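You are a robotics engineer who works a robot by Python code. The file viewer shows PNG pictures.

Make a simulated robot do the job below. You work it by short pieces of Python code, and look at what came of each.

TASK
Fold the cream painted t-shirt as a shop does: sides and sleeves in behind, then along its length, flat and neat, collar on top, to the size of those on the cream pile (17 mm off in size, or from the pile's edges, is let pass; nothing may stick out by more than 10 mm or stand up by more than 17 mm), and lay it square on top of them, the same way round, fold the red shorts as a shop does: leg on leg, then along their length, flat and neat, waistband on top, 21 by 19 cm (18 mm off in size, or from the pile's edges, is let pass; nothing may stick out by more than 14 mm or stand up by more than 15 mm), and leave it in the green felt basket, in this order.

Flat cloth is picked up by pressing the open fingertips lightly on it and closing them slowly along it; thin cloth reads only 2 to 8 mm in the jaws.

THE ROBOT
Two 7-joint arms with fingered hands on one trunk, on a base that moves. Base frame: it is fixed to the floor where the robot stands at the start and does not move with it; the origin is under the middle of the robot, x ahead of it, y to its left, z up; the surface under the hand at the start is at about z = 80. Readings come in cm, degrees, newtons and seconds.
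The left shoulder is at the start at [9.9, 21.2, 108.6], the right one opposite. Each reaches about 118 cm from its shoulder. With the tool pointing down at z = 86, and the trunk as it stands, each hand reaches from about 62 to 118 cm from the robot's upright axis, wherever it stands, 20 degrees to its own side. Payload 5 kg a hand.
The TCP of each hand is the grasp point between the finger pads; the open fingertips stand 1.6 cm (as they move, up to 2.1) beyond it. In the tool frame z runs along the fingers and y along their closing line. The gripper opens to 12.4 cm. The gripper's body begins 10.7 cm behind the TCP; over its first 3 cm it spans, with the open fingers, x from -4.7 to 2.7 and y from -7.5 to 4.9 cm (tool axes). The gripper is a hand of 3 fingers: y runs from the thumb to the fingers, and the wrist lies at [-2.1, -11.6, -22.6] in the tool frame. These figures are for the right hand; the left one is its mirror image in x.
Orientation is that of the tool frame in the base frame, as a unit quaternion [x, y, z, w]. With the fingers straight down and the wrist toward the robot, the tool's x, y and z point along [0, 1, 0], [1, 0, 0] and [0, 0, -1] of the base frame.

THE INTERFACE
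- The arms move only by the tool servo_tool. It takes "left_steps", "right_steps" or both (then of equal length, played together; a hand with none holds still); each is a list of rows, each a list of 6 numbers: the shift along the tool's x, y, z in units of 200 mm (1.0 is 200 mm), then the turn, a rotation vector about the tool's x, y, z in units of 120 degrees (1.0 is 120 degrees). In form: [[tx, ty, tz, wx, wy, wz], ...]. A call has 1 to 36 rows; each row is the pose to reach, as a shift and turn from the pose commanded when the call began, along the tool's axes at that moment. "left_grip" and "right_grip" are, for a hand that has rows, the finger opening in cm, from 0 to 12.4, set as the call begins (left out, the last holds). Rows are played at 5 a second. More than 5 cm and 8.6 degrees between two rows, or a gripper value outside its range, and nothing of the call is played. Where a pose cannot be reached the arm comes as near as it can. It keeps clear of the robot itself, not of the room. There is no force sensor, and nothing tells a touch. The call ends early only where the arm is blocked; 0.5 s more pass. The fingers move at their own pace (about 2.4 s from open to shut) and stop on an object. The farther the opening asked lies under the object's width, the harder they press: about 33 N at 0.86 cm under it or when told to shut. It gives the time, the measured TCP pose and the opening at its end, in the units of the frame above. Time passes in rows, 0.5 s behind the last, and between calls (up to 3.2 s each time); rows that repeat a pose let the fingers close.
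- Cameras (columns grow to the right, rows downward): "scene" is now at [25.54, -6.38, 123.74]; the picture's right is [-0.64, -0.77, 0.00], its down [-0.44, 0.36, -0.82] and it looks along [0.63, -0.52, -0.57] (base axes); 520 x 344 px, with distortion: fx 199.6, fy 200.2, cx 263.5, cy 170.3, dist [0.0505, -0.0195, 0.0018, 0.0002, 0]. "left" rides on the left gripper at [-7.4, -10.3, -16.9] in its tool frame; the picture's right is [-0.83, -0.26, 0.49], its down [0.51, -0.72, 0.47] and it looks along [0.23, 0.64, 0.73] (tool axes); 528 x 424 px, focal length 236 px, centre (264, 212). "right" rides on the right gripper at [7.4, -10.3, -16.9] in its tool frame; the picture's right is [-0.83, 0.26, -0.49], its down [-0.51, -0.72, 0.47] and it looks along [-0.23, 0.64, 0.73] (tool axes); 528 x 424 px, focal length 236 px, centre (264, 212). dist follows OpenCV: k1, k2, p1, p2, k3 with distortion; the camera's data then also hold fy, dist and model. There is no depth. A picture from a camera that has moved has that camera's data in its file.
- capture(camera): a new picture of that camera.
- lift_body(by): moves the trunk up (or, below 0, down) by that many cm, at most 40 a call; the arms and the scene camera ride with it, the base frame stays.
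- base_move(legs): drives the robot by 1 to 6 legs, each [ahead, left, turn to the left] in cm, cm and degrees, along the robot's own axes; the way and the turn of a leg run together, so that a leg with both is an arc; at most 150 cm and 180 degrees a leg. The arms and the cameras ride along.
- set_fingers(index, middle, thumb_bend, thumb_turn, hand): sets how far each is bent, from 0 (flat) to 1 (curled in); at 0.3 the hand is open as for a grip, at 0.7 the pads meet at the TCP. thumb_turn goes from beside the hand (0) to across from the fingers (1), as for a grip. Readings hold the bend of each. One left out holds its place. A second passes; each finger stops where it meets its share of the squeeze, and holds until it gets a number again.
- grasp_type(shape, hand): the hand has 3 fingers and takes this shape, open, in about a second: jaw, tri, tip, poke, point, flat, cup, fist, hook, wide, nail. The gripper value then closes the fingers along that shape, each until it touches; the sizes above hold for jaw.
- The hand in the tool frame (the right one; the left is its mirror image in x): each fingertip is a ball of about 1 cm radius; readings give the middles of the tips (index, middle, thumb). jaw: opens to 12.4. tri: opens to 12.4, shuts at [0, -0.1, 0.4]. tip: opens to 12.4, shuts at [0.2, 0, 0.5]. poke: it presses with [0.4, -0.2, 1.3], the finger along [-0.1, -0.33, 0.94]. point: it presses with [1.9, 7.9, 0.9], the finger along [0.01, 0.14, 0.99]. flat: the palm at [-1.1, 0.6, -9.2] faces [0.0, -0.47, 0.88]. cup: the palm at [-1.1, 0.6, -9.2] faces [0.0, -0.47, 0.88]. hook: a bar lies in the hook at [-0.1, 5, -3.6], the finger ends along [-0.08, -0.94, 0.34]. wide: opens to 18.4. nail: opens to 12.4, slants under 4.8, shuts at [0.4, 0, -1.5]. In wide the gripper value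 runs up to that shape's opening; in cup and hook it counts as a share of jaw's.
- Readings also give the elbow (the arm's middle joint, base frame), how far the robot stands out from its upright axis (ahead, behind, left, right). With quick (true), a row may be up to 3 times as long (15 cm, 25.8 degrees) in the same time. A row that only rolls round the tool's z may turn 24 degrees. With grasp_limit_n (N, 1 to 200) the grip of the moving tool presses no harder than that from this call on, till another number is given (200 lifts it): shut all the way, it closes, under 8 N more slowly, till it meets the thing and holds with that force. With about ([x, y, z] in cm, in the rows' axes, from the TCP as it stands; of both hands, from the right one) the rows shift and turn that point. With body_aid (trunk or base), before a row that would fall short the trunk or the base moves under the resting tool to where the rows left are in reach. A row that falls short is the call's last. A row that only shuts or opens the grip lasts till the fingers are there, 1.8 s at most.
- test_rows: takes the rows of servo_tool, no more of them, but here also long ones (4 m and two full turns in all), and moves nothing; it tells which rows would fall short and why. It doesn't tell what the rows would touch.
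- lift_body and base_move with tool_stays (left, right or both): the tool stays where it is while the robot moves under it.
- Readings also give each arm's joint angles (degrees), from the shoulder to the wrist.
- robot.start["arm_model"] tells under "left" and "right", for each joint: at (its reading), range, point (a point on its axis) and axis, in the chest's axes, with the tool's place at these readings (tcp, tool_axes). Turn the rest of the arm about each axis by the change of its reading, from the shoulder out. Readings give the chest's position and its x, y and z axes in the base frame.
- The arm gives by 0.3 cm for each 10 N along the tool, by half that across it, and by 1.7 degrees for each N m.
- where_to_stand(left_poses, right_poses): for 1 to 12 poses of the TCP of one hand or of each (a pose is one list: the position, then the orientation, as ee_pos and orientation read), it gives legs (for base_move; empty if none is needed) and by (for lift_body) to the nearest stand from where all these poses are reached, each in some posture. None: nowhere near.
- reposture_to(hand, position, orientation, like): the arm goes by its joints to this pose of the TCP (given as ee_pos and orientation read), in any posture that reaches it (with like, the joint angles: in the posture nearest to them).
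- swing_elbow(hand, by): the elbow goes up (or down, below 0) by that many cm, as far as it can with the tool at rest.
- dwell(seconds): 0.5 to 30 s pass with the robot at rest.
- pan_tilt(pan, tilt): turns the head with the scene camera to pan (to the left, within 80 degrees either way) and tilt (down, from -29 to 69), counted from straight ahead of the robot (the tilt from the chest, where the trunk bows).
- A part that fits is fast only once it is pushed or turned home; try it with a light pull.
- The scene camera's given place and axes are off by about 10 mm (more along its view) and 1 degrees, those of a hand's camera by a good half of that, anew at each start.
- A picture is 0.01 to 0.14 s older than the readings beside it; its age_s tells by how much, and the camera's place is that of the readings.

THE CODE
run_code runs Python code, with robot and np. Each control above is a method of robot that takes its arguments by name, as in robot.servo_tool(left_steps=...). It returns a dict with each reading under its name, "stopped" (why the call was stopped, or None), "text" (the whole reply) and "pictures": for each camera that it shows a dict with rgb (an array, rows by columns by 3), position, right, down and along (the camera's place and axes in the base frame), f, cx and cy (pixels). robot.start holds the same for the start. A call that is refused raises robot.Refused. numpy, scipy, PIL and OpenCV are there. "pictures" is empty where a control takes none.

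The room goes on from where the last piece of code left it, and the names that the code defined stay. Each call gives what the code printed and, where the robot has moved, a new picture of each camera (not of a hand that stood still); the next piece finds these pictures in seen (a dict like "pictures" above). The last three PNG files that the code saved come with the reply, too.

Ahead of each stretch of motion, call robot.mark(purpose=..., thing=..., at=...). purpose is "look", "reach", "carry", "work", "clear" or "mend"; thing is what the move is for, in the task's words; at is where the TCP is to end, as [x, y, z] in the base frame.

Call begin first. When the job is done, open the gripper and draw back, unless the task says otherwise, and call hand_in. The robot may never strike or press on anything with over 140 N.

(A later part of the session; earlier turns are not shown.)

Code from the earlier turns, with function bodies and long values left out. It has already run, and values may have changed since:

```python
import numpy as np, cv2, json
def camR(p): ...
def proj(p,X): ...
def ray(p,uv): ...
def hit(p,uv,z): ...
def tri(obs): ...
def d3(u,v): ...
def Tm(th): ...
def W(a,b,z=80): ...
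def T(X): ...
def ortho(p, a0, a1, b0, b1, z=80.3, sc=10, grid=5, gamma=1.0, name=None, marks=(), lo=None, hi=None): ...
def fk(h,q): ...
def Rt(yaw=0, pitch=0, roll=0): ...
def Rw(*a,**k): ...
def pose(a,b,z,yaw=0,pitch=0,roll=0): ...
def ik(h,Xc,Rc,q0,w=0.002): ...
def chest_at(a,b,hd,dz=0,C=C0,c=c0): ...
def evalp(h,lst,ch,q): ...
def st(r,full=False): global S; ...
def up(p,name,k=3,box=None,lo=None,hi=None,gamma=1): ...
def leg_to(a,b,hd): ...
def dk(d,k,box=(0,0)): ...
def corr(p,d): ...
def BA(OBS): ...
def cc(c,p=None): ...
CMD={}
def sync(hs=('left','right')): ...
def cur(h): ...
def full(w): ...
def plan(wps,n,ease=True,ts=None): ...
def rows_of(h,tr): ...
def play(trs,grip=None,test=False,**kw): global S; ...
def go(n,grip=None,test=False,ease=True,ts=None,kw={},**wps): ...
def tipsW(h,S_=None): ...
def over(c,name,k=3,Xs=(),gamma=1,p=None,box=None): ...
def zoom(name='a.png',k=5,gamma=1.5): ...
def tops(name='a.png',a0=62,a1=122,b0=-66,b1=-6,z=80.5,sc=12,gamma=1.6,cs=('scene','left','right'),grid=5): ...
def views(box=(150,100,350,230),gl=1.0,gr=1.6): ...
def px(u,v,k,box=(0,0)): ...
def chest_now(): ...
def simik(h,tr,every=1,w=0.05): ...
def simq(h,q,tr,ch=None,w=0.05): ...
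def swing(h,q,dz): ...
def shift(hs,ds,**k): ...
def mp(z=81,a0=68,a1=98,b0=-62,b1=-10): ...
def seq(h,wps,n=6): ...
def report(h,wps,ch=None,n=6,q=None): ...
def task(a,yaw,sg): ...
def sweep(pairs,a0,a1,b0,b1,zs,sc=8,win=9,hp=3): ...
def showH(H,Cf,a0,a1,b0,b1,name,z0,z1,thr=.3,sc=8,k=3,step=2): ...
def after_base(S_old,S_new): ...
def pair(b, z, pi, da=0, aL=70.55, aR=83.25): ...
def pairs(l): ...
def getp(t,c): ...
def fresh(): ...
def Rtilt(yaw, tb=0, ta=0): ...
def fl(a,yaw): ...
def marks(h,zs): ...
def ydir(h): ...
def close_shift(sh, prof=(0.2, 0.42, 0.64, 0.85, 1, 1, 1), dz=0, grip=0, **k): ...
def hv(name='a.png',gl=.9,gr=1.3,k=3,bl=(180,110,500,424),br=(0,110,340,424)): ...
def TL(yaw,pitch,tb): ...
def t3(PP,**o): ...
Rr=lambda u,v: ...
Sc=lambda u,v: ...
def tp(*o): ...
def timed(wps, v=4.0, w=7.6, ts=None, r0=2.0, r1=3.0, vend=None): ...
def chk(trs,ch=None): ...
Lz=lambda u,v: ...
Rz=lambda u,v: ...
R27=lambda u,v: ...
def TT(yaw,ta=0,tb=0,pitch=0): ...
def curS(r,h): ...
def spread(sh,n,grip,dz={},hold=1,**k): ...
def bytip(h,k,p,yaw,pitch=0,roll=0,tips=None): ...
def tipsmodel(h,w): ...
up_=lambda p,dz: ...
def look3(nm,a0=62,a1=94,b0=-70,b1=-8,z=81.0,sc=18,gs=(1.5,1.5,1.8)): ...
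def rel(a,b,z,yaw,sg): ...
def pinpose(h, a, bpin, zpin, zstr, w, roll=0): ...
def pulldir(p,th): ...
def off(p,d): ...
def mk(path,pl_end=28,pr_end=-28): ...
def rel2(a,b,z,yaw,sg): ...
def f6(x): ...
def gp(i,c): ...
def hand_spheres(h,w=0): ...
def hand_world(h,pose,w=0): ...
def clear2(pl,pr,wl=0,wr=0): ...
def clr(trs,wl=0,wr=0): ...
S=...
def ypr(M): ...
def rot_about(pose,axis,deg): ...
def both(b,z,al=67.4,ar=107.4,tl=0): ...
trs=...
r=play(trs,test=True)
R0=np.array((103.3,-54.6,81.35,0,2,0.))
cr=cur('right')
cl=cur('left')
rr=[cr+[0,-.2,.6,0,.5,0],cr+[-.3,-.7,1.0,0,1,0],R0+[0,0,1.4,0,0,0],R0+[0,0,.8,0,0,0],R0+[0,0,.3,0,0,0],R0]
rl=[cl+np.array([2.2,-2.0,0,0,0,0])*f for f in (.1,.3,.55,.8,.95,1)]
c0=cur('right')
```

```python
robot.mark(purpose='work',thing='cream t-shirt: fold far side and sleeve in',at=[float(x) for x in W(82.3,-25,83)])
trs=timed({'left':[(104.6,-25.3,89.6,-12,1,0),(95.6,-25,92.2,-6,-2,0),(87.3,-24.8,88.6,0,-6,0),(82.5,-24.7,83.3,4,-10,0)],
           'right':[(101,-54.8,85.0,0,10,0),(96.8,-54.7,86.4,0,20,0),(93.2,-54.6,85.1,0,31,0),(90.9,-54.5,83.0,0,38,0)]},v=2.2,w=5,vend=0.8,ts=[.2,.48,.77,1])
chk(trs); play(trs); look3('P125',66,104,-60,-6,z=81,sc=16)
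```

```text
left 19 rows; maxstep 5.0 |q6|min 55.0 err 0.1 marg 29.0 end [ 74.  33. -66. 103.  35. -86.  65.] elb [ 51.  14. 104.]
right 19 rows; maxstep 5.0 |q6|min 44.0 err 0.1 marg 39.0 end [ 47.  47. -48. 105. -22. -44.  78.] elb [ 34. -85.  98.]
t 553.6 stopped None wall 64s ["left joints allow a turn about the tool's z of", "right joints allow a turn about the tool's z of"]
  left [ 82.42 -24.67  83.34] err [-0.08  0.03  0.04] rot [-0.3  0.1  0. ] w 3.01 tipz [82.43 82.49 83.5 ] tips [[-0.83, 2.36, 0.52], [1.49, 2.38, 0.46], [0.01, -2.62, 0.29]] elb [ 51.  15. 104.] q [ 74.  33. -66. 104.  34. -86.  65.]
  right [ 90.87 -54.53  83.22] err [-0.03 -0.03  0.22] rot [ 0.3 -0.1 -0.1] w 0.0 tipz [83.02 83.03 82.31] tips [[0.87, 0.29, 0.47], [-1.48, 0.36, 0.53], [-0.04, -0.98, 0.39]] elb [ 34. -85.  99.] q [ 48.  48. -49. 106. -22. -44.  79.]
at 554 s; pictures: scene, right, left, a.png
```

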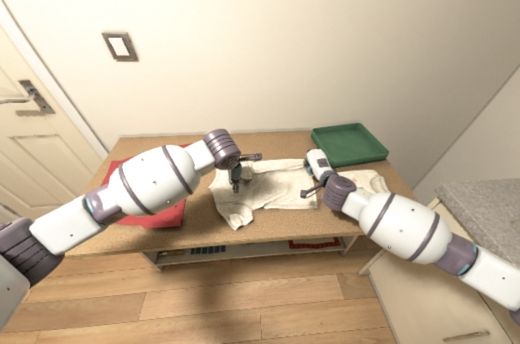

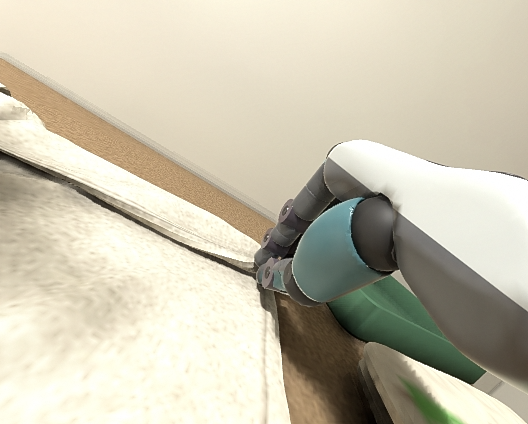

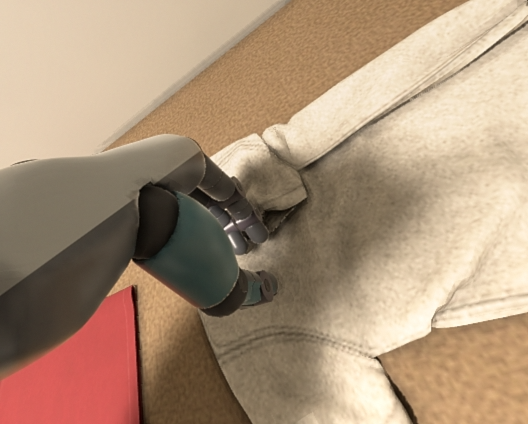

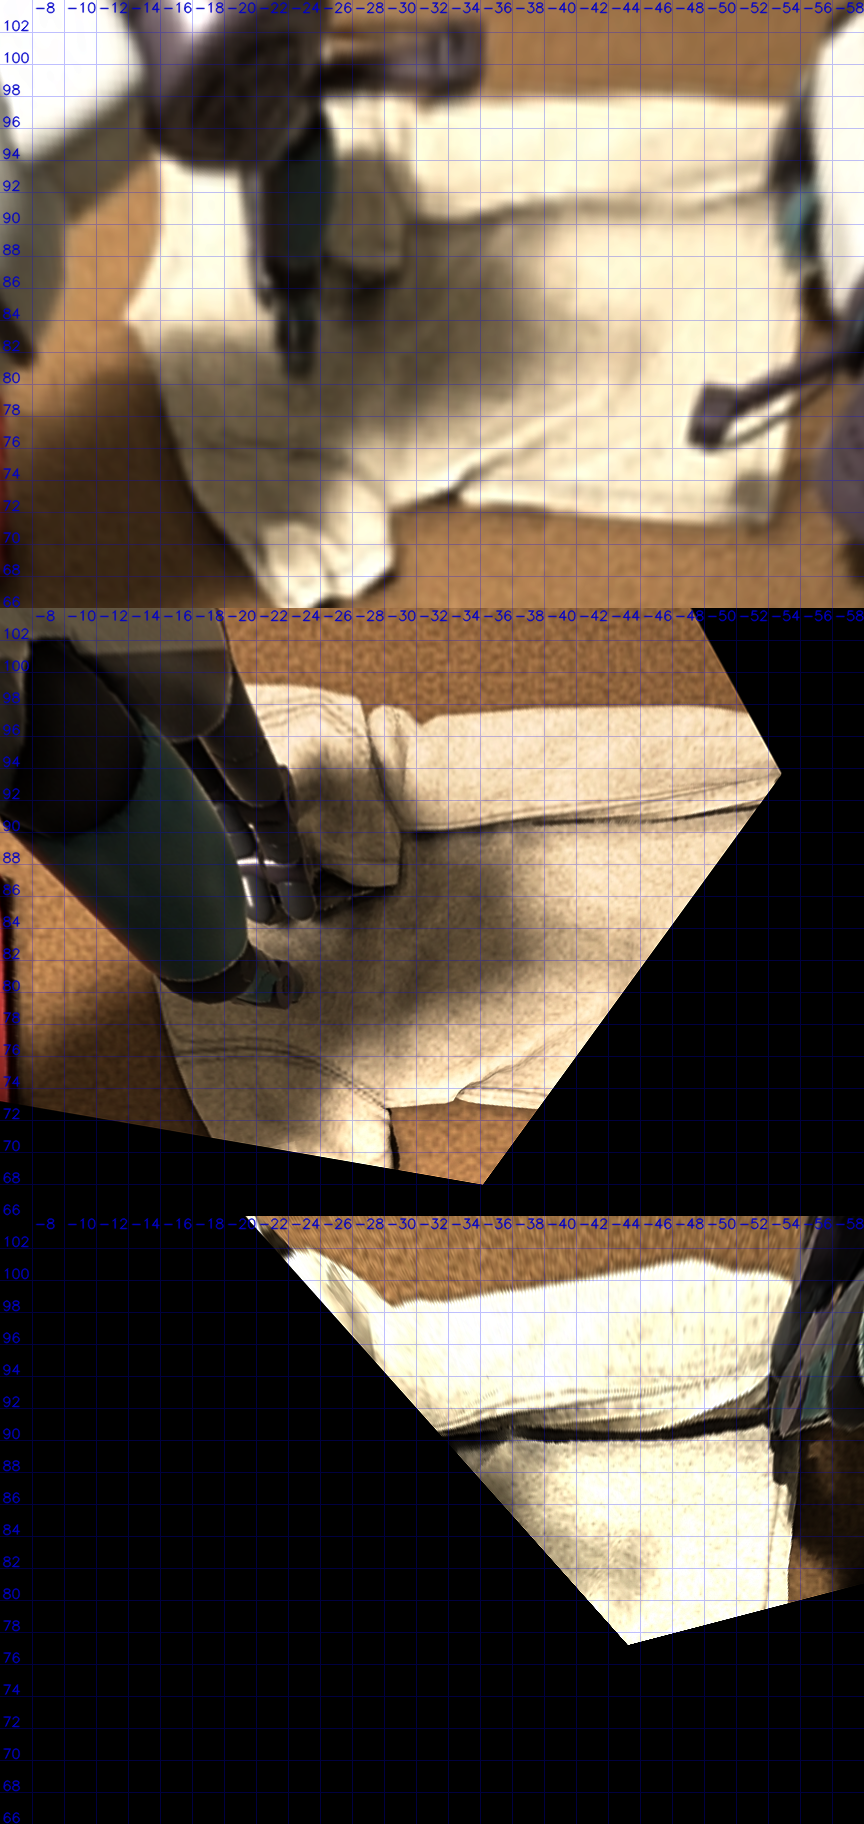

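```python
trs=timed({'left':[(81.5,-22.2,83.2,4,-10,0)],'right':[(89.6,-54.7,82.75,0,40,0)]},v=0.9,r0=1,r1=1.5)
play(trs); look3('P126',76,104,-60,-6,z=81.3,sc=20)
```

```text
t 555.5 stopped None wall 20s ["left joints allow a turn about the tool's z of", "right joints allow a turn about the tool's z of"]
  left [ 81.39 -22.32  83.39] err [-0.11 -0.12  0.19] rot [-0.2  0.2  0.1] w 3.01 tipz [82.47 82.54 83.55] tips [[-0.83, 2.36, 0.52], [1.49, 2.38, 0.46], [0.01, -2.62, 0.29]] elb [ 50.  16. 104.] q [ 74.  36. -66. 106.  35. -85.  65.]
  right [ 89.66 -54.87  83.09] err [ 0.06 -0.17  0.34] rot [ 0.1 -0.1  0.1] w 0.0 tipz [82.92 82.92 82.16] tips [[0.87, 0.29, 0.47], [-1.48, 0.36, 0.53], [-0.04, -0.98, 0.39]] elb [ 33. -85.  98.] q [ 45.  48. -48. 107. -27. -44.  82.]
at 556 s; pictures: scene, right, left, a.png
```

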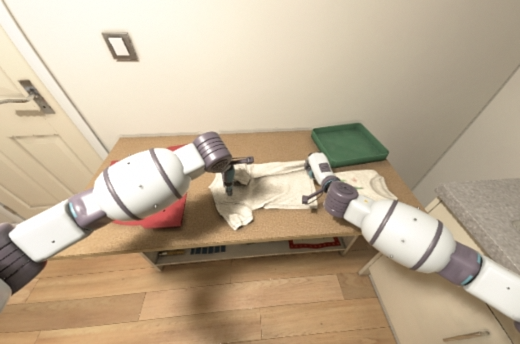

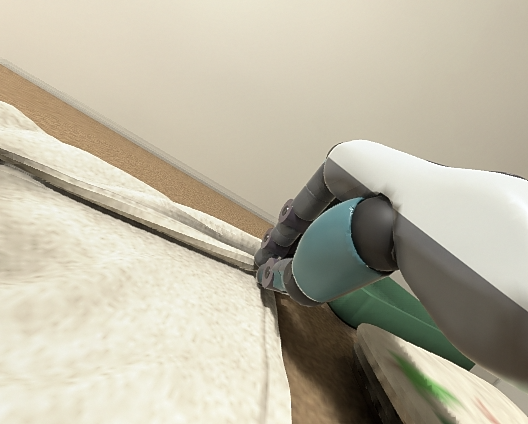

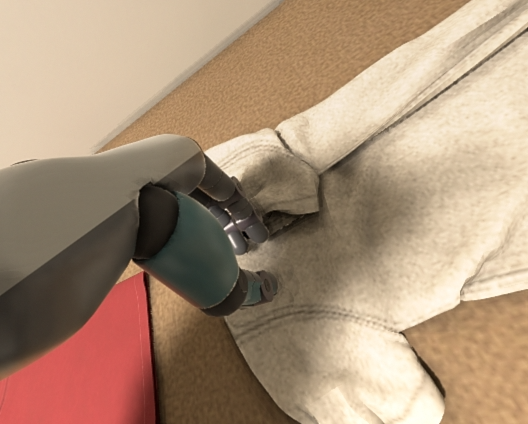

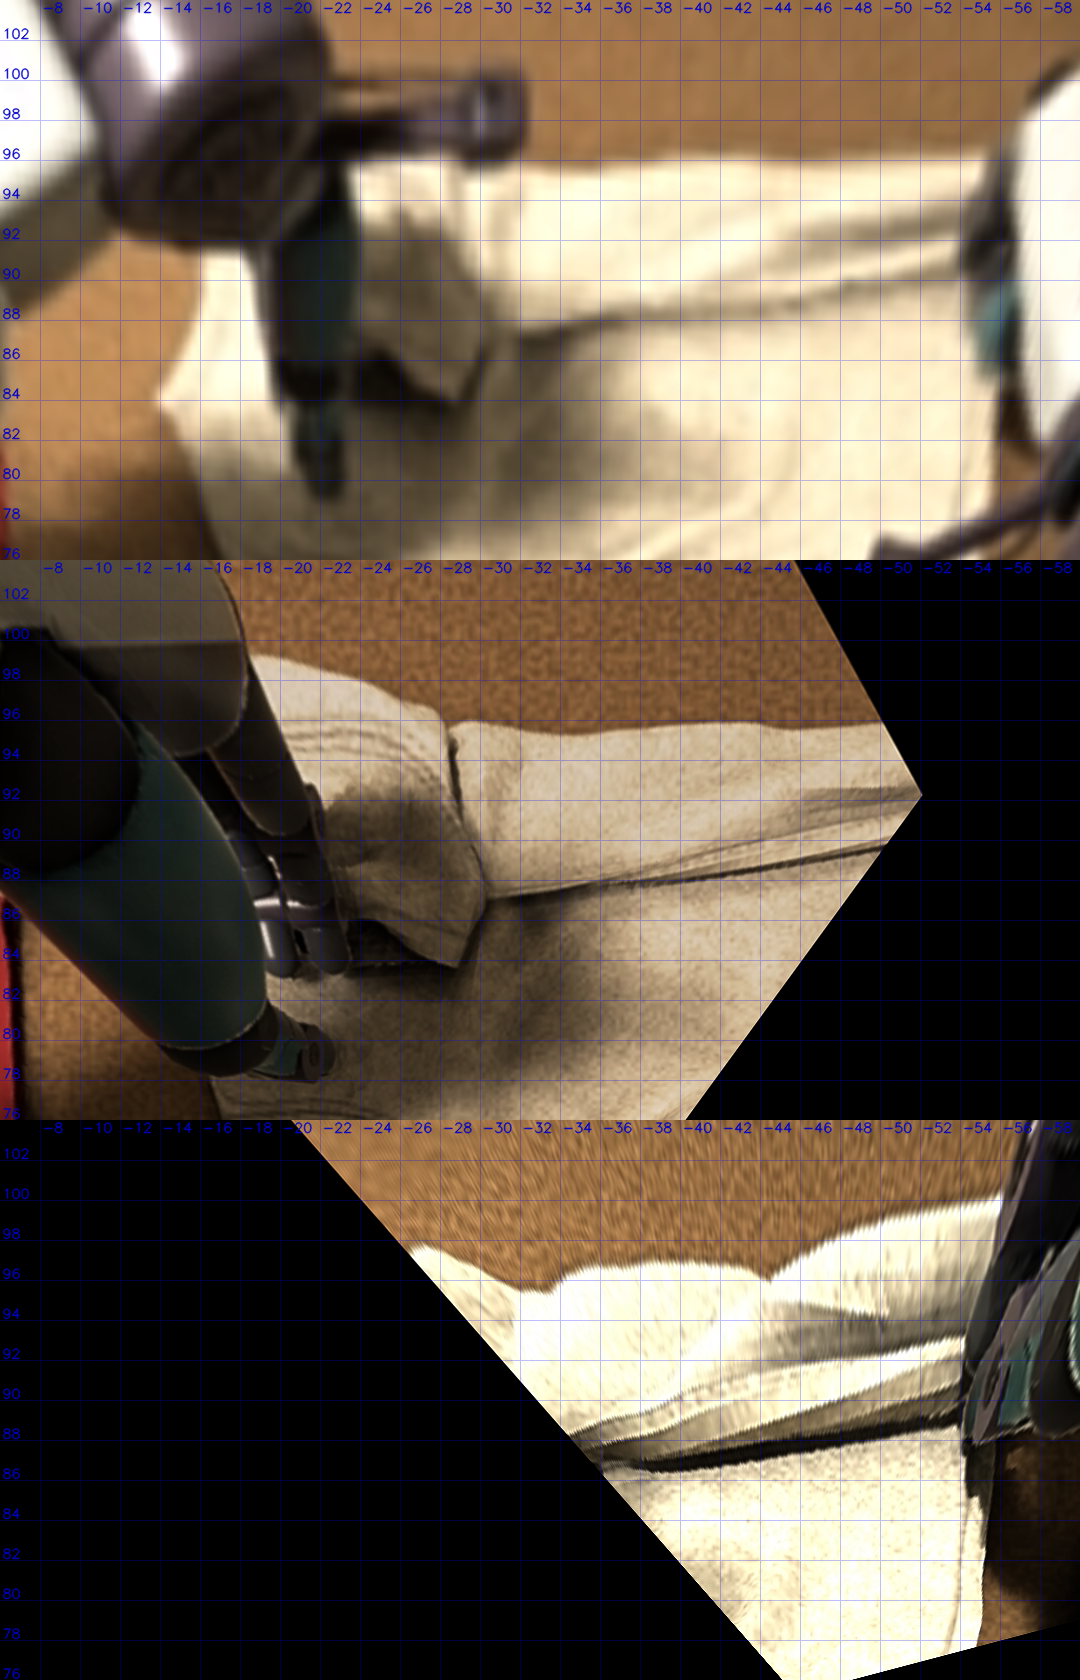

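```python
robot.mark(purpose='clear',thing='cream t-shirt: far hem corner',at=[float(x) for x in W(86,-50,89)])
prof=[(0,.15,0,0),(.1,.35,0,0),(.3,.55,0,0),(.6,.65,-1,0),(1.3,.7,-4,0),(2.2,.85,-8,0),(3.1,1.3,-13,0),(3.7,2.2,-19,.2),(3.9,3.6,-25,.8),(3.8,5,-30,1.8),(3.6,5.8,-33,2.8)]
cr=cur('right')
play({'right':[cr+[-d,db,dz,0,dp,0] for d,dz,dp,db in prof]},grip=2.6)
look3('P127',76,104,-60,-6,z=81.3,sc=20)
```

```text
t 558.3 stopped None wall 28s ["right joints allow a turn about the tool's z of"]
  right [ 86.14 -51.88  88.68] err [0.14 0.02 0.13] rot [-0.1 -0.1 -0.3] w 2.74 tipz [88.53 88.52 88.15] tips [[0.75, 2.24, 0.43], [-1.52, 2.37, 0.46], [-0.07, -2.46, 0.23]] elb [ 42. -86. 106.] q [ 66.  51. -55. 112.  28. -69.  56.]
at 558 s; pictures: scene, right, a.png
```

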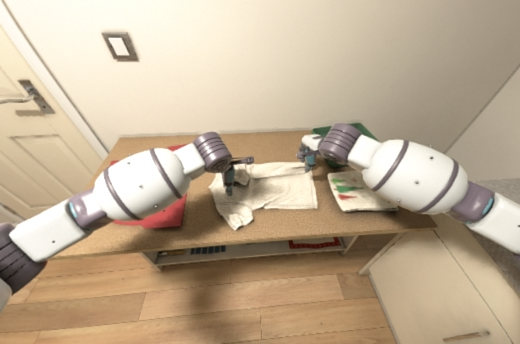

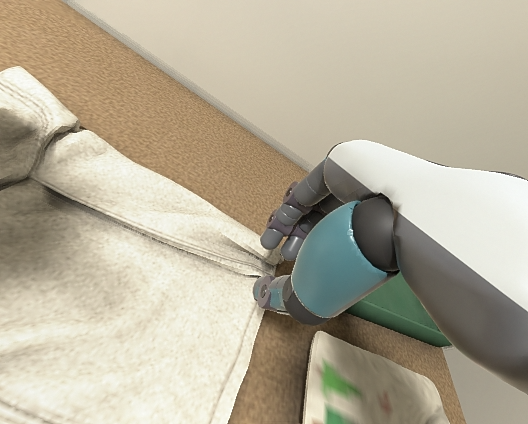

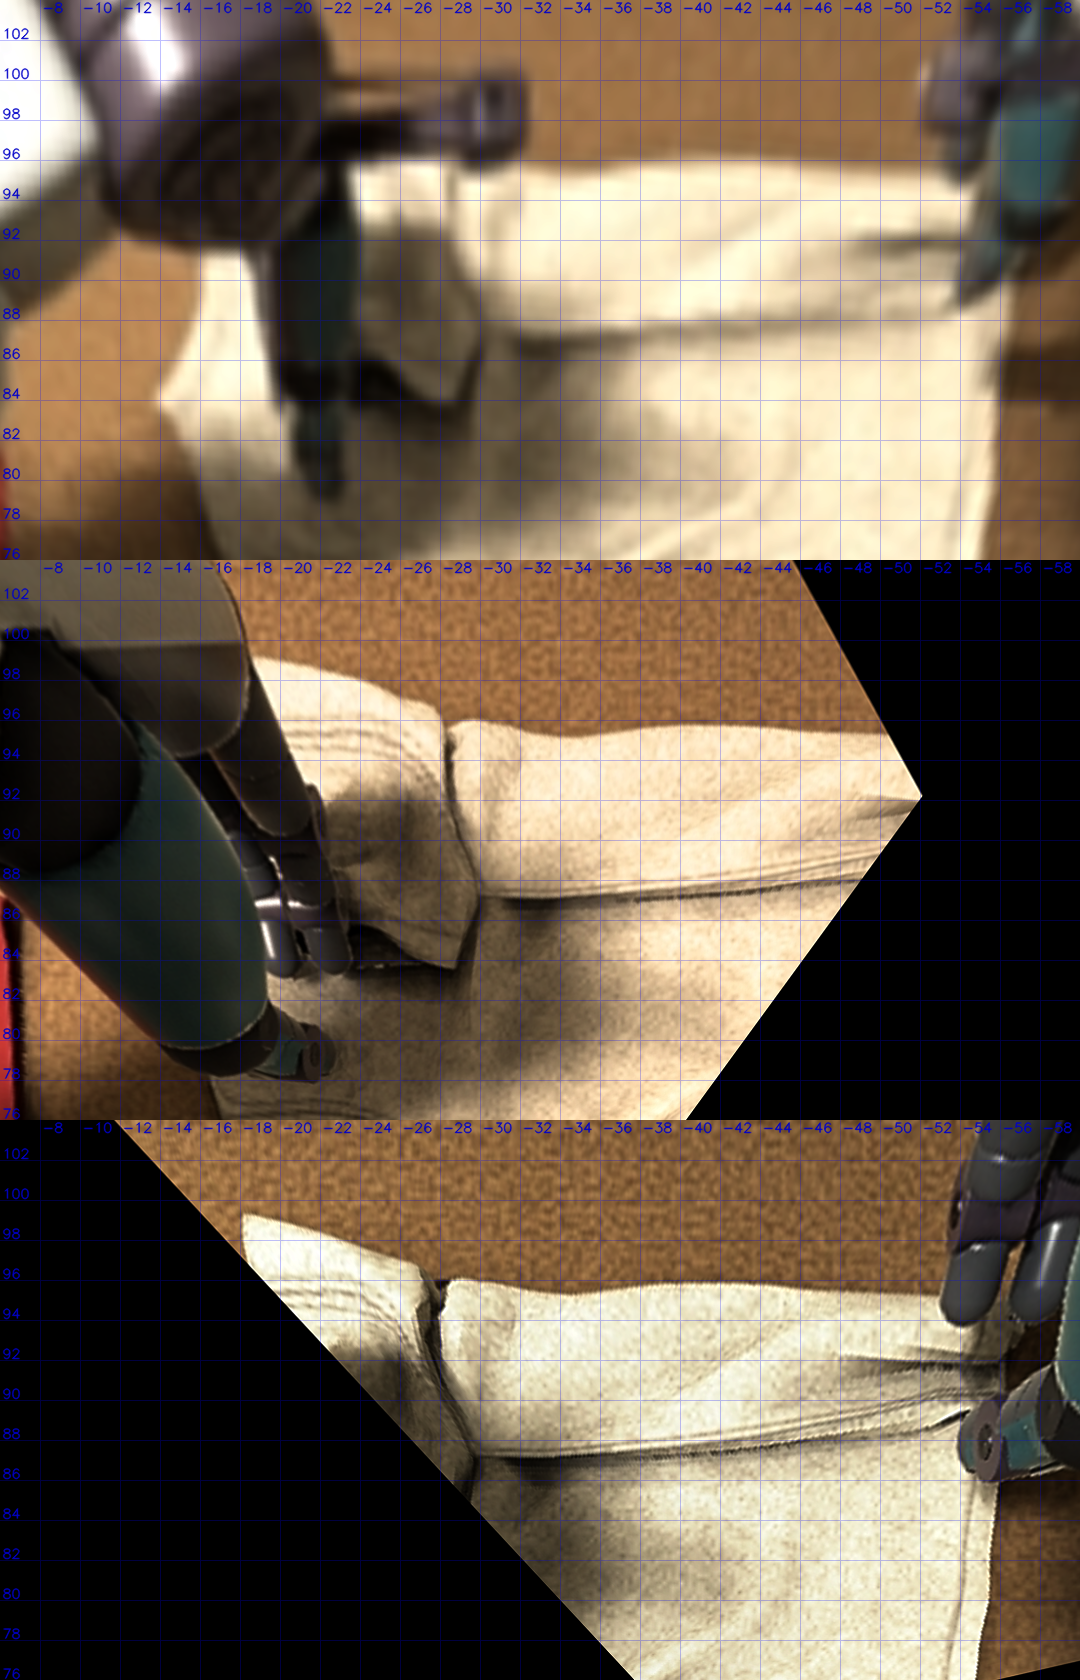

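```python
tp0=tipsmodel('right',0)
best=[]
for yaw in (10,30,50):
  for lean in (25,35):
    o=rot_about((0,0,0,yaw,0,0),(1,0,0),lean)
    M=Rt(*o[3:]); P3=np.array(tp0)@M.T; k=P3[:,2].argmin()
    pose=np.r_[np.array([91.3,-25.5,81.1])-P3[k],o[3:]]
    print(yaw,lean,pose.round(1),'low',k,(P3[:,2]-P3[k,2]).round(1),'clear',round(clear2(cur('left'),pose,3,0),1),round(clear2((80.5,-21.8,83,-10,-4,0),pose,3,0),1))
```

```text
10 25 [ 90.  -24.5  82.1   9.1   4.2  24.7] low 1 [1.  0.  0.6] clear -0.6 -0.1
10 35 [ 90.  -24.7  82.3   8.2   5.7  34.6] low 1 [1.4 0.  0.8] clear -1.1 2.7
30 25 [ 89.6 -24.9  81.9  27.6  12.2  22. ] low 1 [0.9 0.  0.3] clear -0.8 3.1
30 35 [ 89.6 -25.1  82.   25.3  16.7  31.2] low 1 [1.2 0.  0.3] clear 1.9 3.9
50 25 [ 92.  -24.9  81.8  47.2  18.9  16.7] low 2 [0.8 0.1 0. ] clear 4.3 6.1
50 35 [ 92.  -25.   81.8  44.3  26.1  24.2] low 2 [1.1 0.2 0. ] clear 5.6 6.5
at 558 s; pictures: none, as the robot has not moved
```

```python
o=rot_about((0,0,0,50,0,0),(1,0,0),30); M=Rt(*o[3:]); P3=np.array(tp0)@M.T
PIN=np.r_[np.array([91.3,-25.6,81.05])-P3[2],o[3:]]; print(PIN.round(1))
trs=timed({'right':[(89,-40,89,22,14,10),tuple(PIN+[-.3,-2,5,-4,-1,-2]),tuple(PIN+[0,0,2,0,0,0]),tuple(PIN)]},v=3.2,w=7,vend=0.8)
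chk(trs); clr(trs,3,0); r=play(trs,test=True)
if 'every row is in reach' in r['text']:
    robot.mark(purpose='mend',thing='cream t-shirt: free the cuff from the left fingertip',at=[float(x) for x in W(*PIN[:3])])
    play(trs,grip=0.5)
    look3('P128',74,104,-46,-8,z=81.3,sc=20)
```

```text
[ 92.  -25.1  81.8  45.9  22.5  20.4]
right 15 rows; maxstep 14.0 |q6|min 32.0 err 0.4 marg 32.0 end [ 69.  28. -59.  78.  93. -34. -26.] elb [ 50. -71. 100.]
hand clearance 3.1
every row is in reach
right fingertips at the last pose, as now bent (base frame): [[75.9, -58.1, 82.6], [77.1, -60.0, 81.9], [72.3, -60.5, 80.7]]
t 561.7 stopped None wall 25s ["right joints allow a turn about the tool's z of"]
  right [ 91.93 -25.34  82.01] err [-0.04 -0.27  0.25] rot [-0.1  0.3 -0.1] w 0.48 tipz [82.3  81.57 81.33] tips [[0.8, 1.19, 0.5], [-1.53, 1.31, 0.52], [0.09, -1.16, 0.3]] elb [ 51. -72. 102.] q [ 72.  30. -63.  78.  96. -32. -26.]
at 562 s; pictures: scene, right, a.png
```

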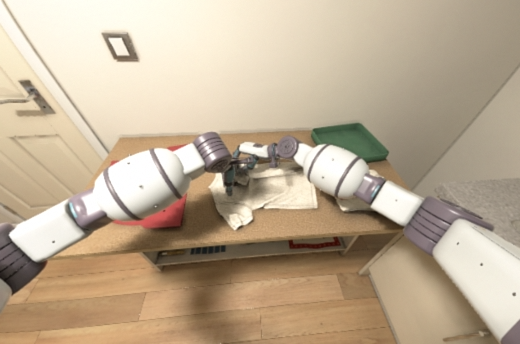

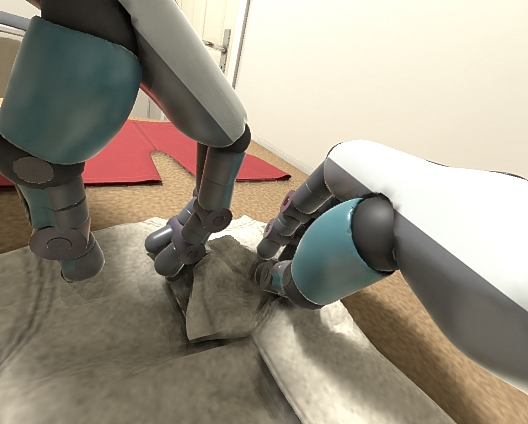

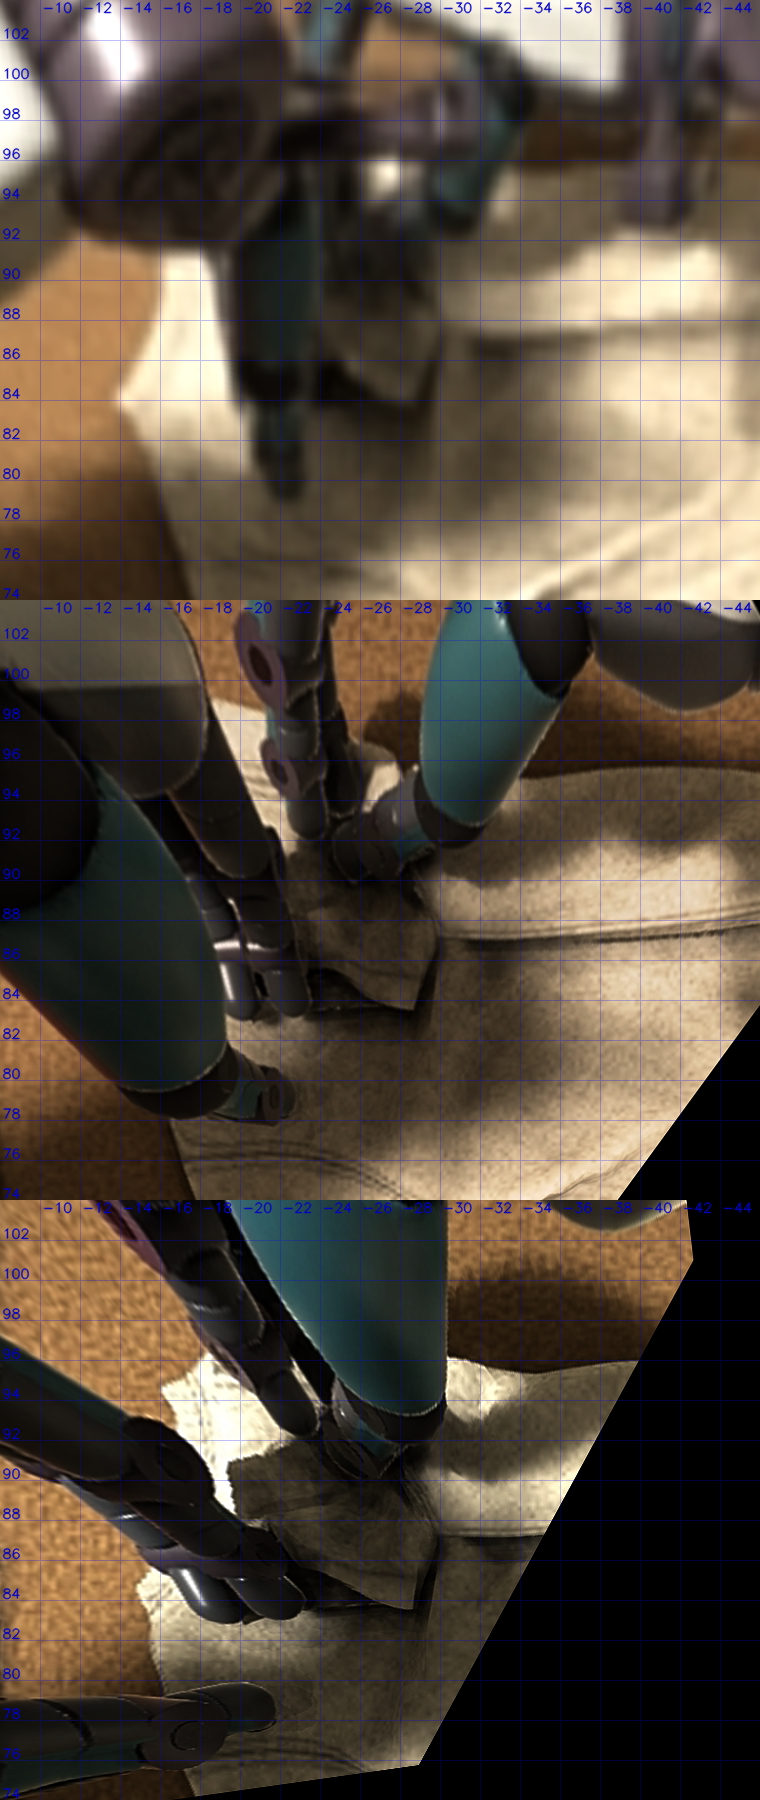

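```python
over('right','b.png',12,gamma=.7,p=P128['right'],box=(130,200,280,350))
```

```text
at 562 s; pictures: b.png
```

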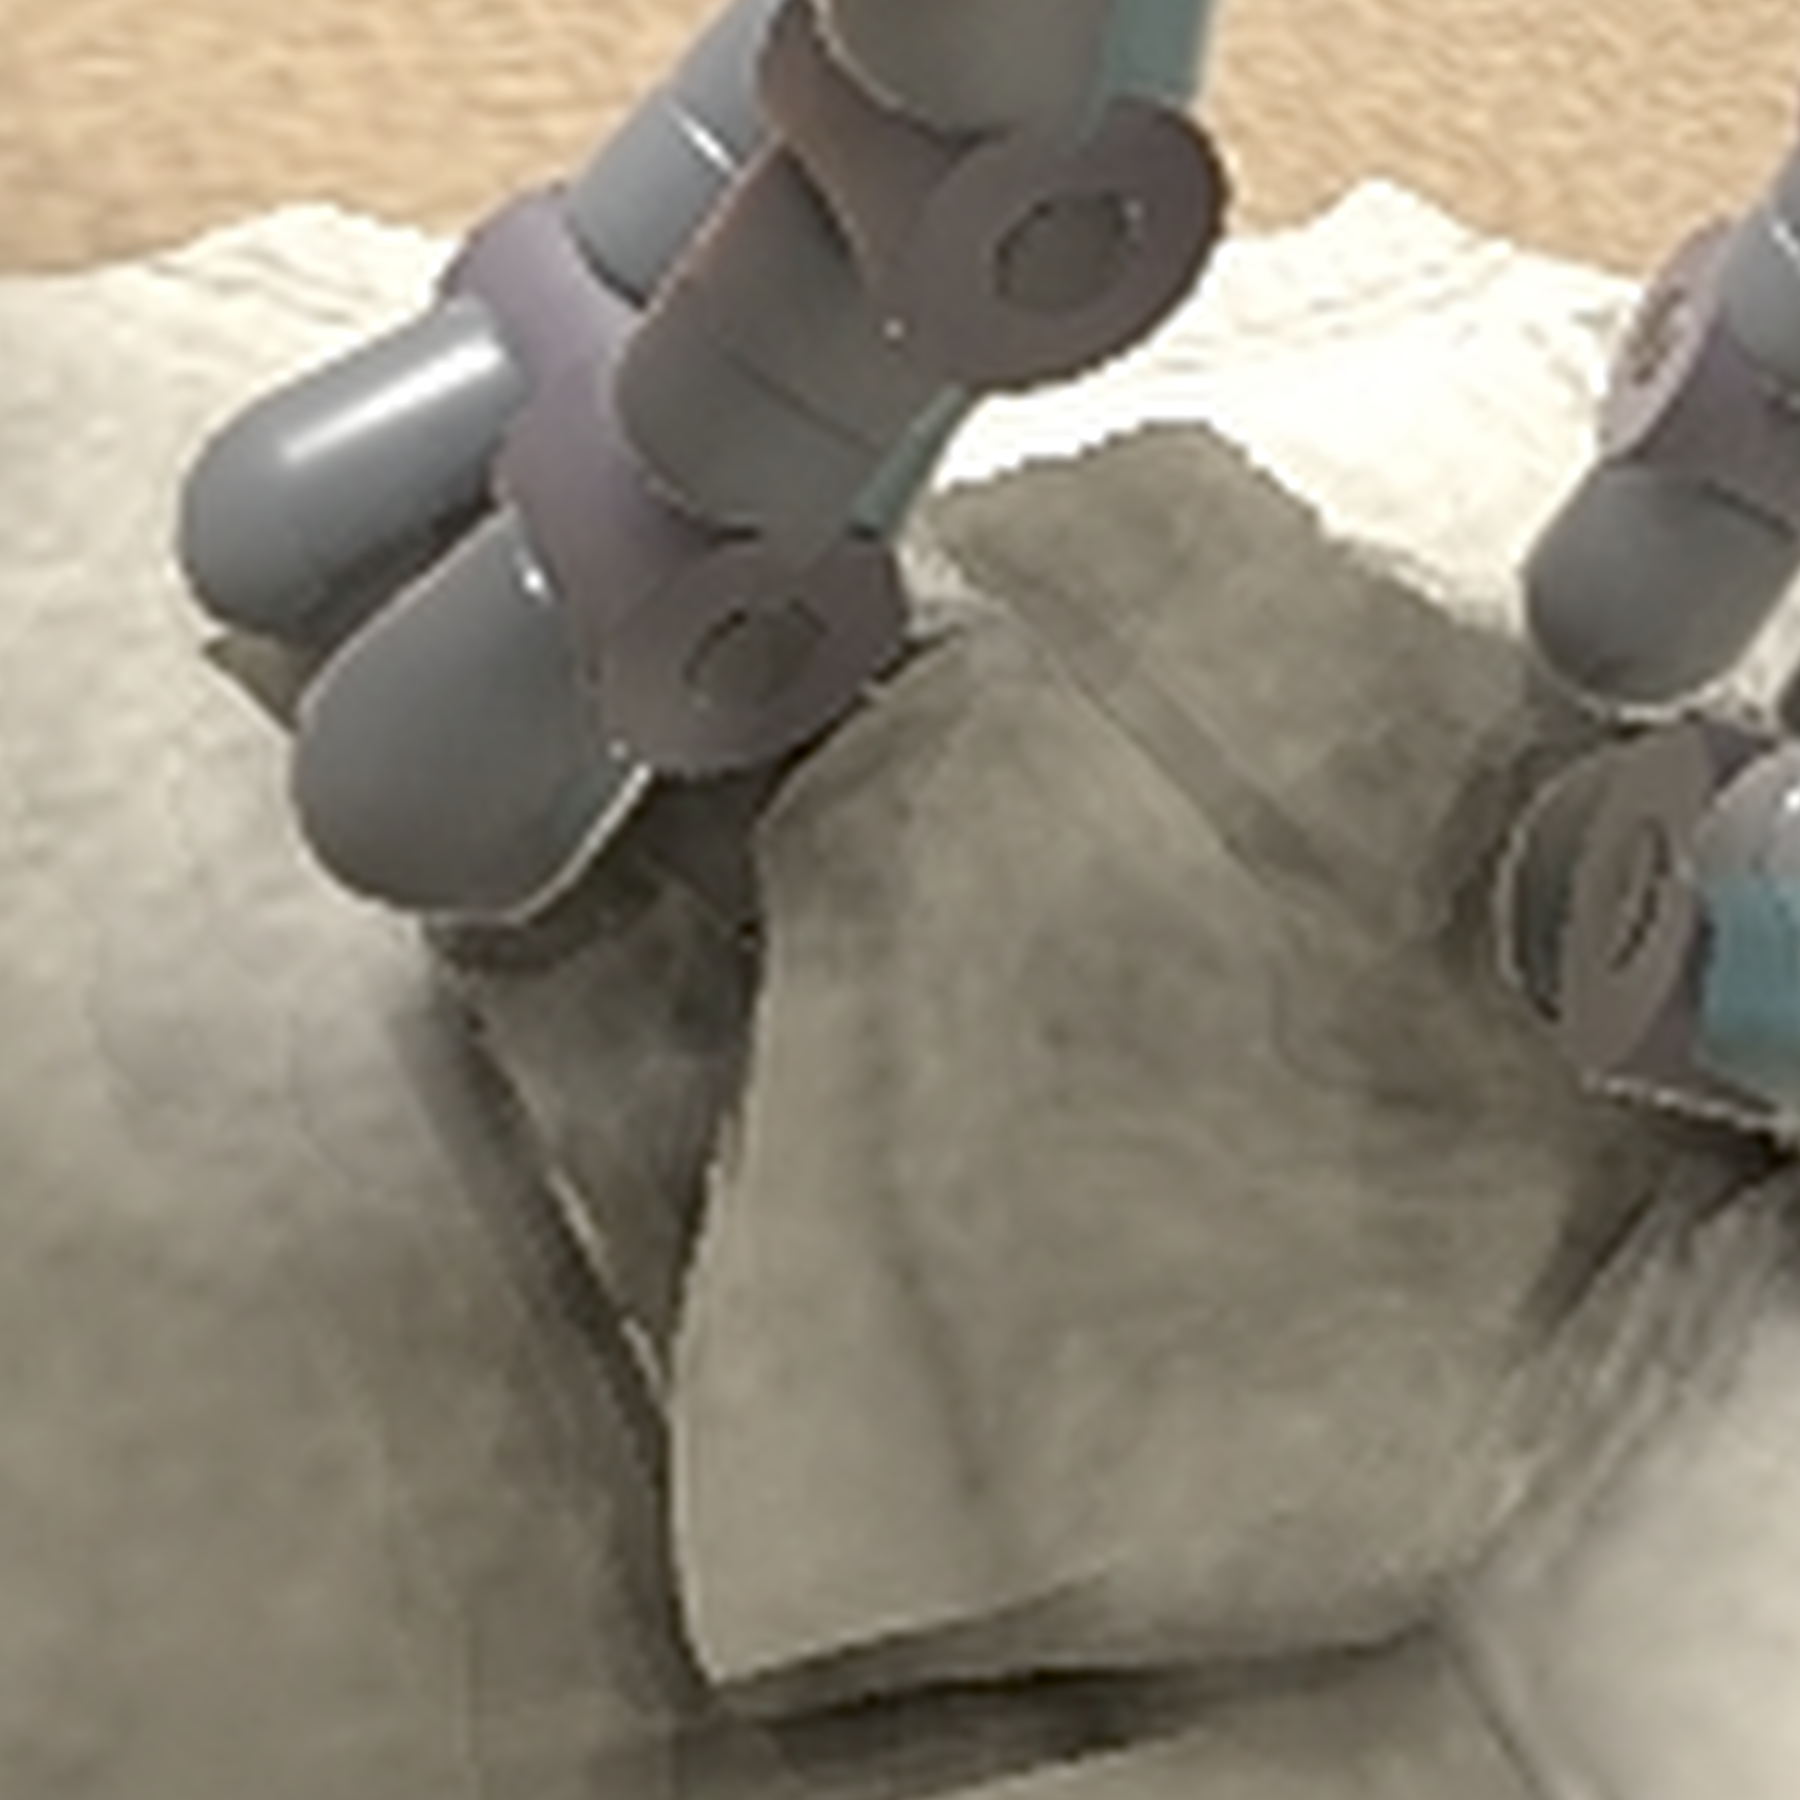

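```python
cl=cur('left')
play({'left':[cl+np.array([-3.4,0.5,1.4,-8,0,0])*f for f in (.1,.25,.42,.6,.78,.92,1)]})
fresh(); P129={k:dict(v) for k,v in seen.items()}
over('right','b.png',7,gamma=.7,p=P129['right'],box=(30,170,290,370))
print(T(S['right_ee_pos']).round(2),S['right_fingertips'])
```

```text
t 563.7 stopped None wall 19s ["left joints allow a turn about the tool's z of"]
  left [ 78.02 -21.79  84.79] err [-0.08 -0.09  0.19] rot [ 0.  -0.1  0.2] w 3.01 tipz [83.87 83.92 84.96] tips [[-0.83, 2.36, 0.52], [1.49, 2.38, 0.46], [0.01, -2.62, 0.29]] elb [ 48.  19. 105.] q [ 73.  39. -66. 112.  38. -84.  59.]
[ 91.99 -25.18  82.21] [[0.8, 1.19, 0.5], [-1.55, 1.21, 0.48], [0.0, -1.34, 0.32]]
at 564 s; pictures: scene, left, b.png
```

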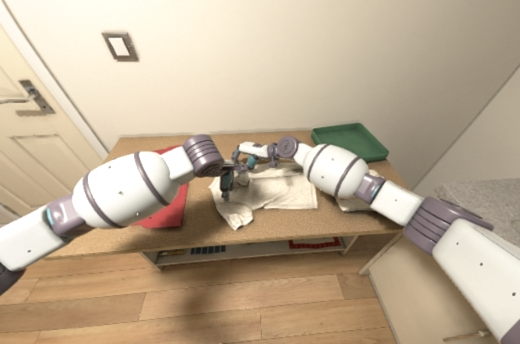

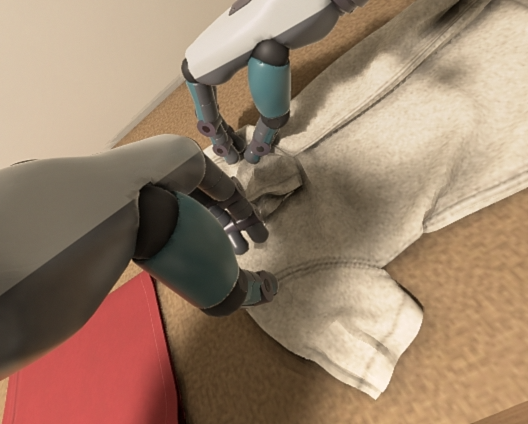

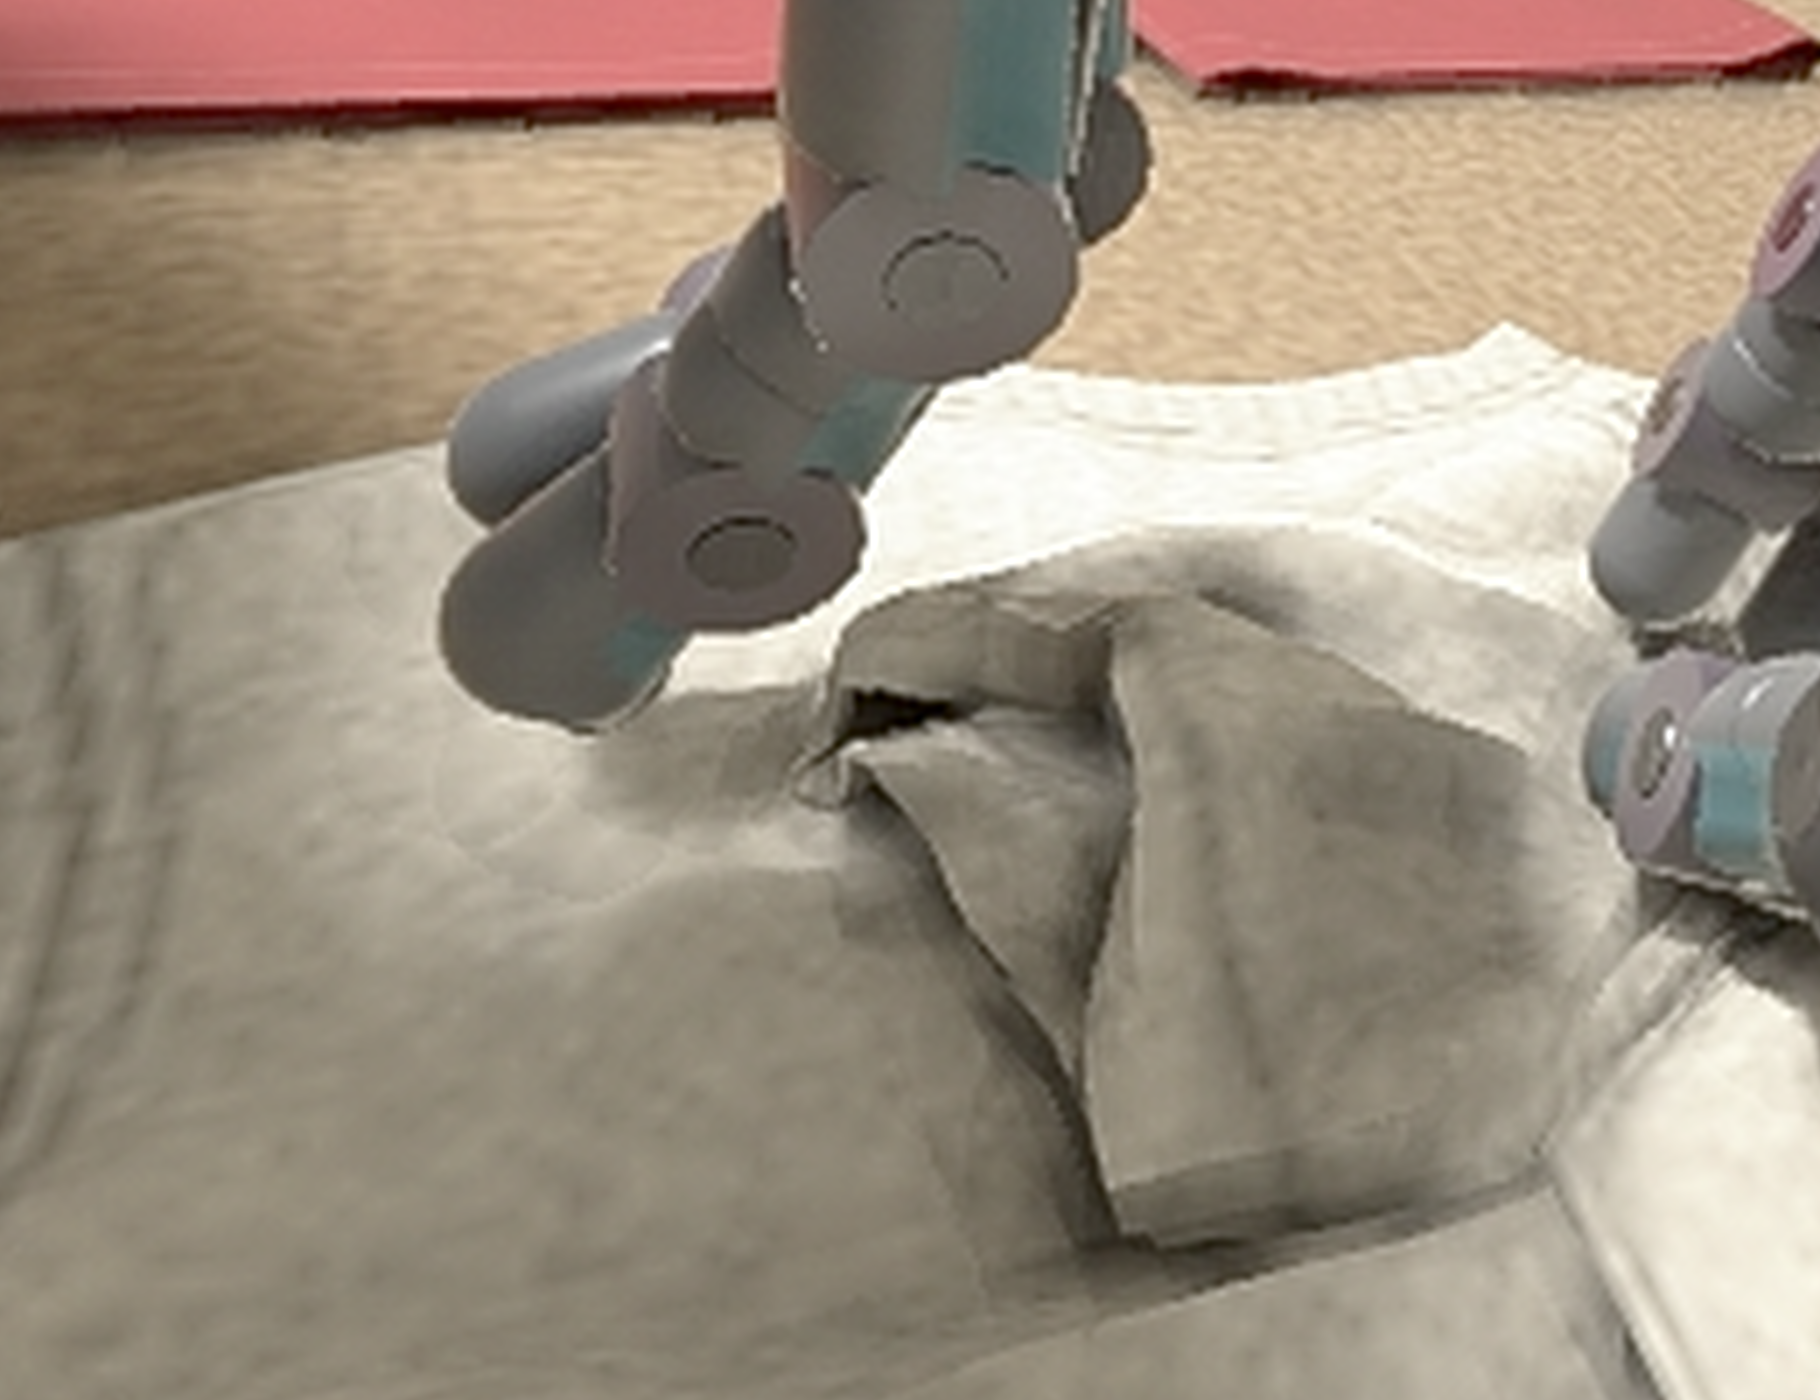

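```python
robot.mark(purpose='work',thing='cream t-shirt: smooth the far flap',at=[float(x) for x in W(91,-22,82)])
cr=cur('right'); cl=cur('left')
rr=[cr+np.array([-1.0,3.2,0,0,0,0])*f for f in (.08,.25,.5,.75,.93,1)]
e=rr[-1]; rr+=[e+[0,0,.6,0,0,0],e+[0,-.2,1.8,-2,-1,-1]]
sv=CMD['right']; CMD['right']=(W(*rr[-1][:3]),Rw(*rr[-1][3:]))
t2=timed({'right':[(90.5,-25,87,28,10,10),(90,-29,88,10,2,0)]},v=2.5,w=7,r0=.5)['right']; CMD['right']=sv
rr=np.vstack([rr,t2]); n=len(rr)
tl=plan({'left':[(73,-22.5,87.5,8,-6,0),(67.5,-25,88.5,24,-2,0)]},n-4)['left']; rl=np.vstack([tl,[tl[-1]]*4])
trs={'left':rl,'right':rr}; chk(trs); clr(trs,3,0.5)
r=play(trs,test=True)
if 'every row is in reach' in r['text']:
    play(trs); look3('P130',58,104,-60,-6,z=80.9,sc=14)
```

```text
left 17 rows; maxstep 5.0 |q6|min 84.0 err 0.1 marg 2.0 end [  69.   34.  -69.  128.   22. -113.   94.] elb [ 49.  15. 101.]
right 17 rows; maxstep 14.0 |q6|min 29.0 err 0.4 marg 39.0 end [ 77.  27. -64.  98.  29. -76.  52.] elb [ 54. -70. 104.]
hand clearance 2.8
every row is in reach
left fingertips at the last pose, as now bent (base frame): [[54.2, -50.6, 88.0], [54.2, -48.3, 88.0], [49.2, -49.8, 88.3]]
right fingertips at the last pose, as now bent (base frame): [[72.3, -62.1, 87.7], [71.8, -64.3, 87.7], [69.7, -62.3, 87.8]]
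t 567.4 stopped None wall 22s ["left joints allow a turn about the tool's z of", "right joints allow a turn about the tool's z of"]
  left [ 67.45 -24.93  88.37] err [-0.05  0.07 -0.13] rot [ 0.1  0.  -0.1] w 3.01 tipz [87.76 87.82 88.18] tips [[-0.83, 2.36, 0.52], [1.49, 2.38, 0.46], [0.01, -2.62, 0.29]] elb [ 48.  15. 100.] q [  68.   34.  -68.  128.   21. -113.   94.]
  right [ 90.   -29.07  88.21] err [-0.   -0.07  0.21] rot [-0.   0.2 -0.2] w 0.38 tipz [87.75 87.77 87.79] tips [[0.8, 1.19, 0.5], [-1.55, 1.21, 0.48], [-0.06, -1.3, 0.37]] elb [ 55. -71. 106.] q [ 80.  28. -69.  98.  31. -74.  55.]
at 567 s; pictures: scene, right, left, a.png
```

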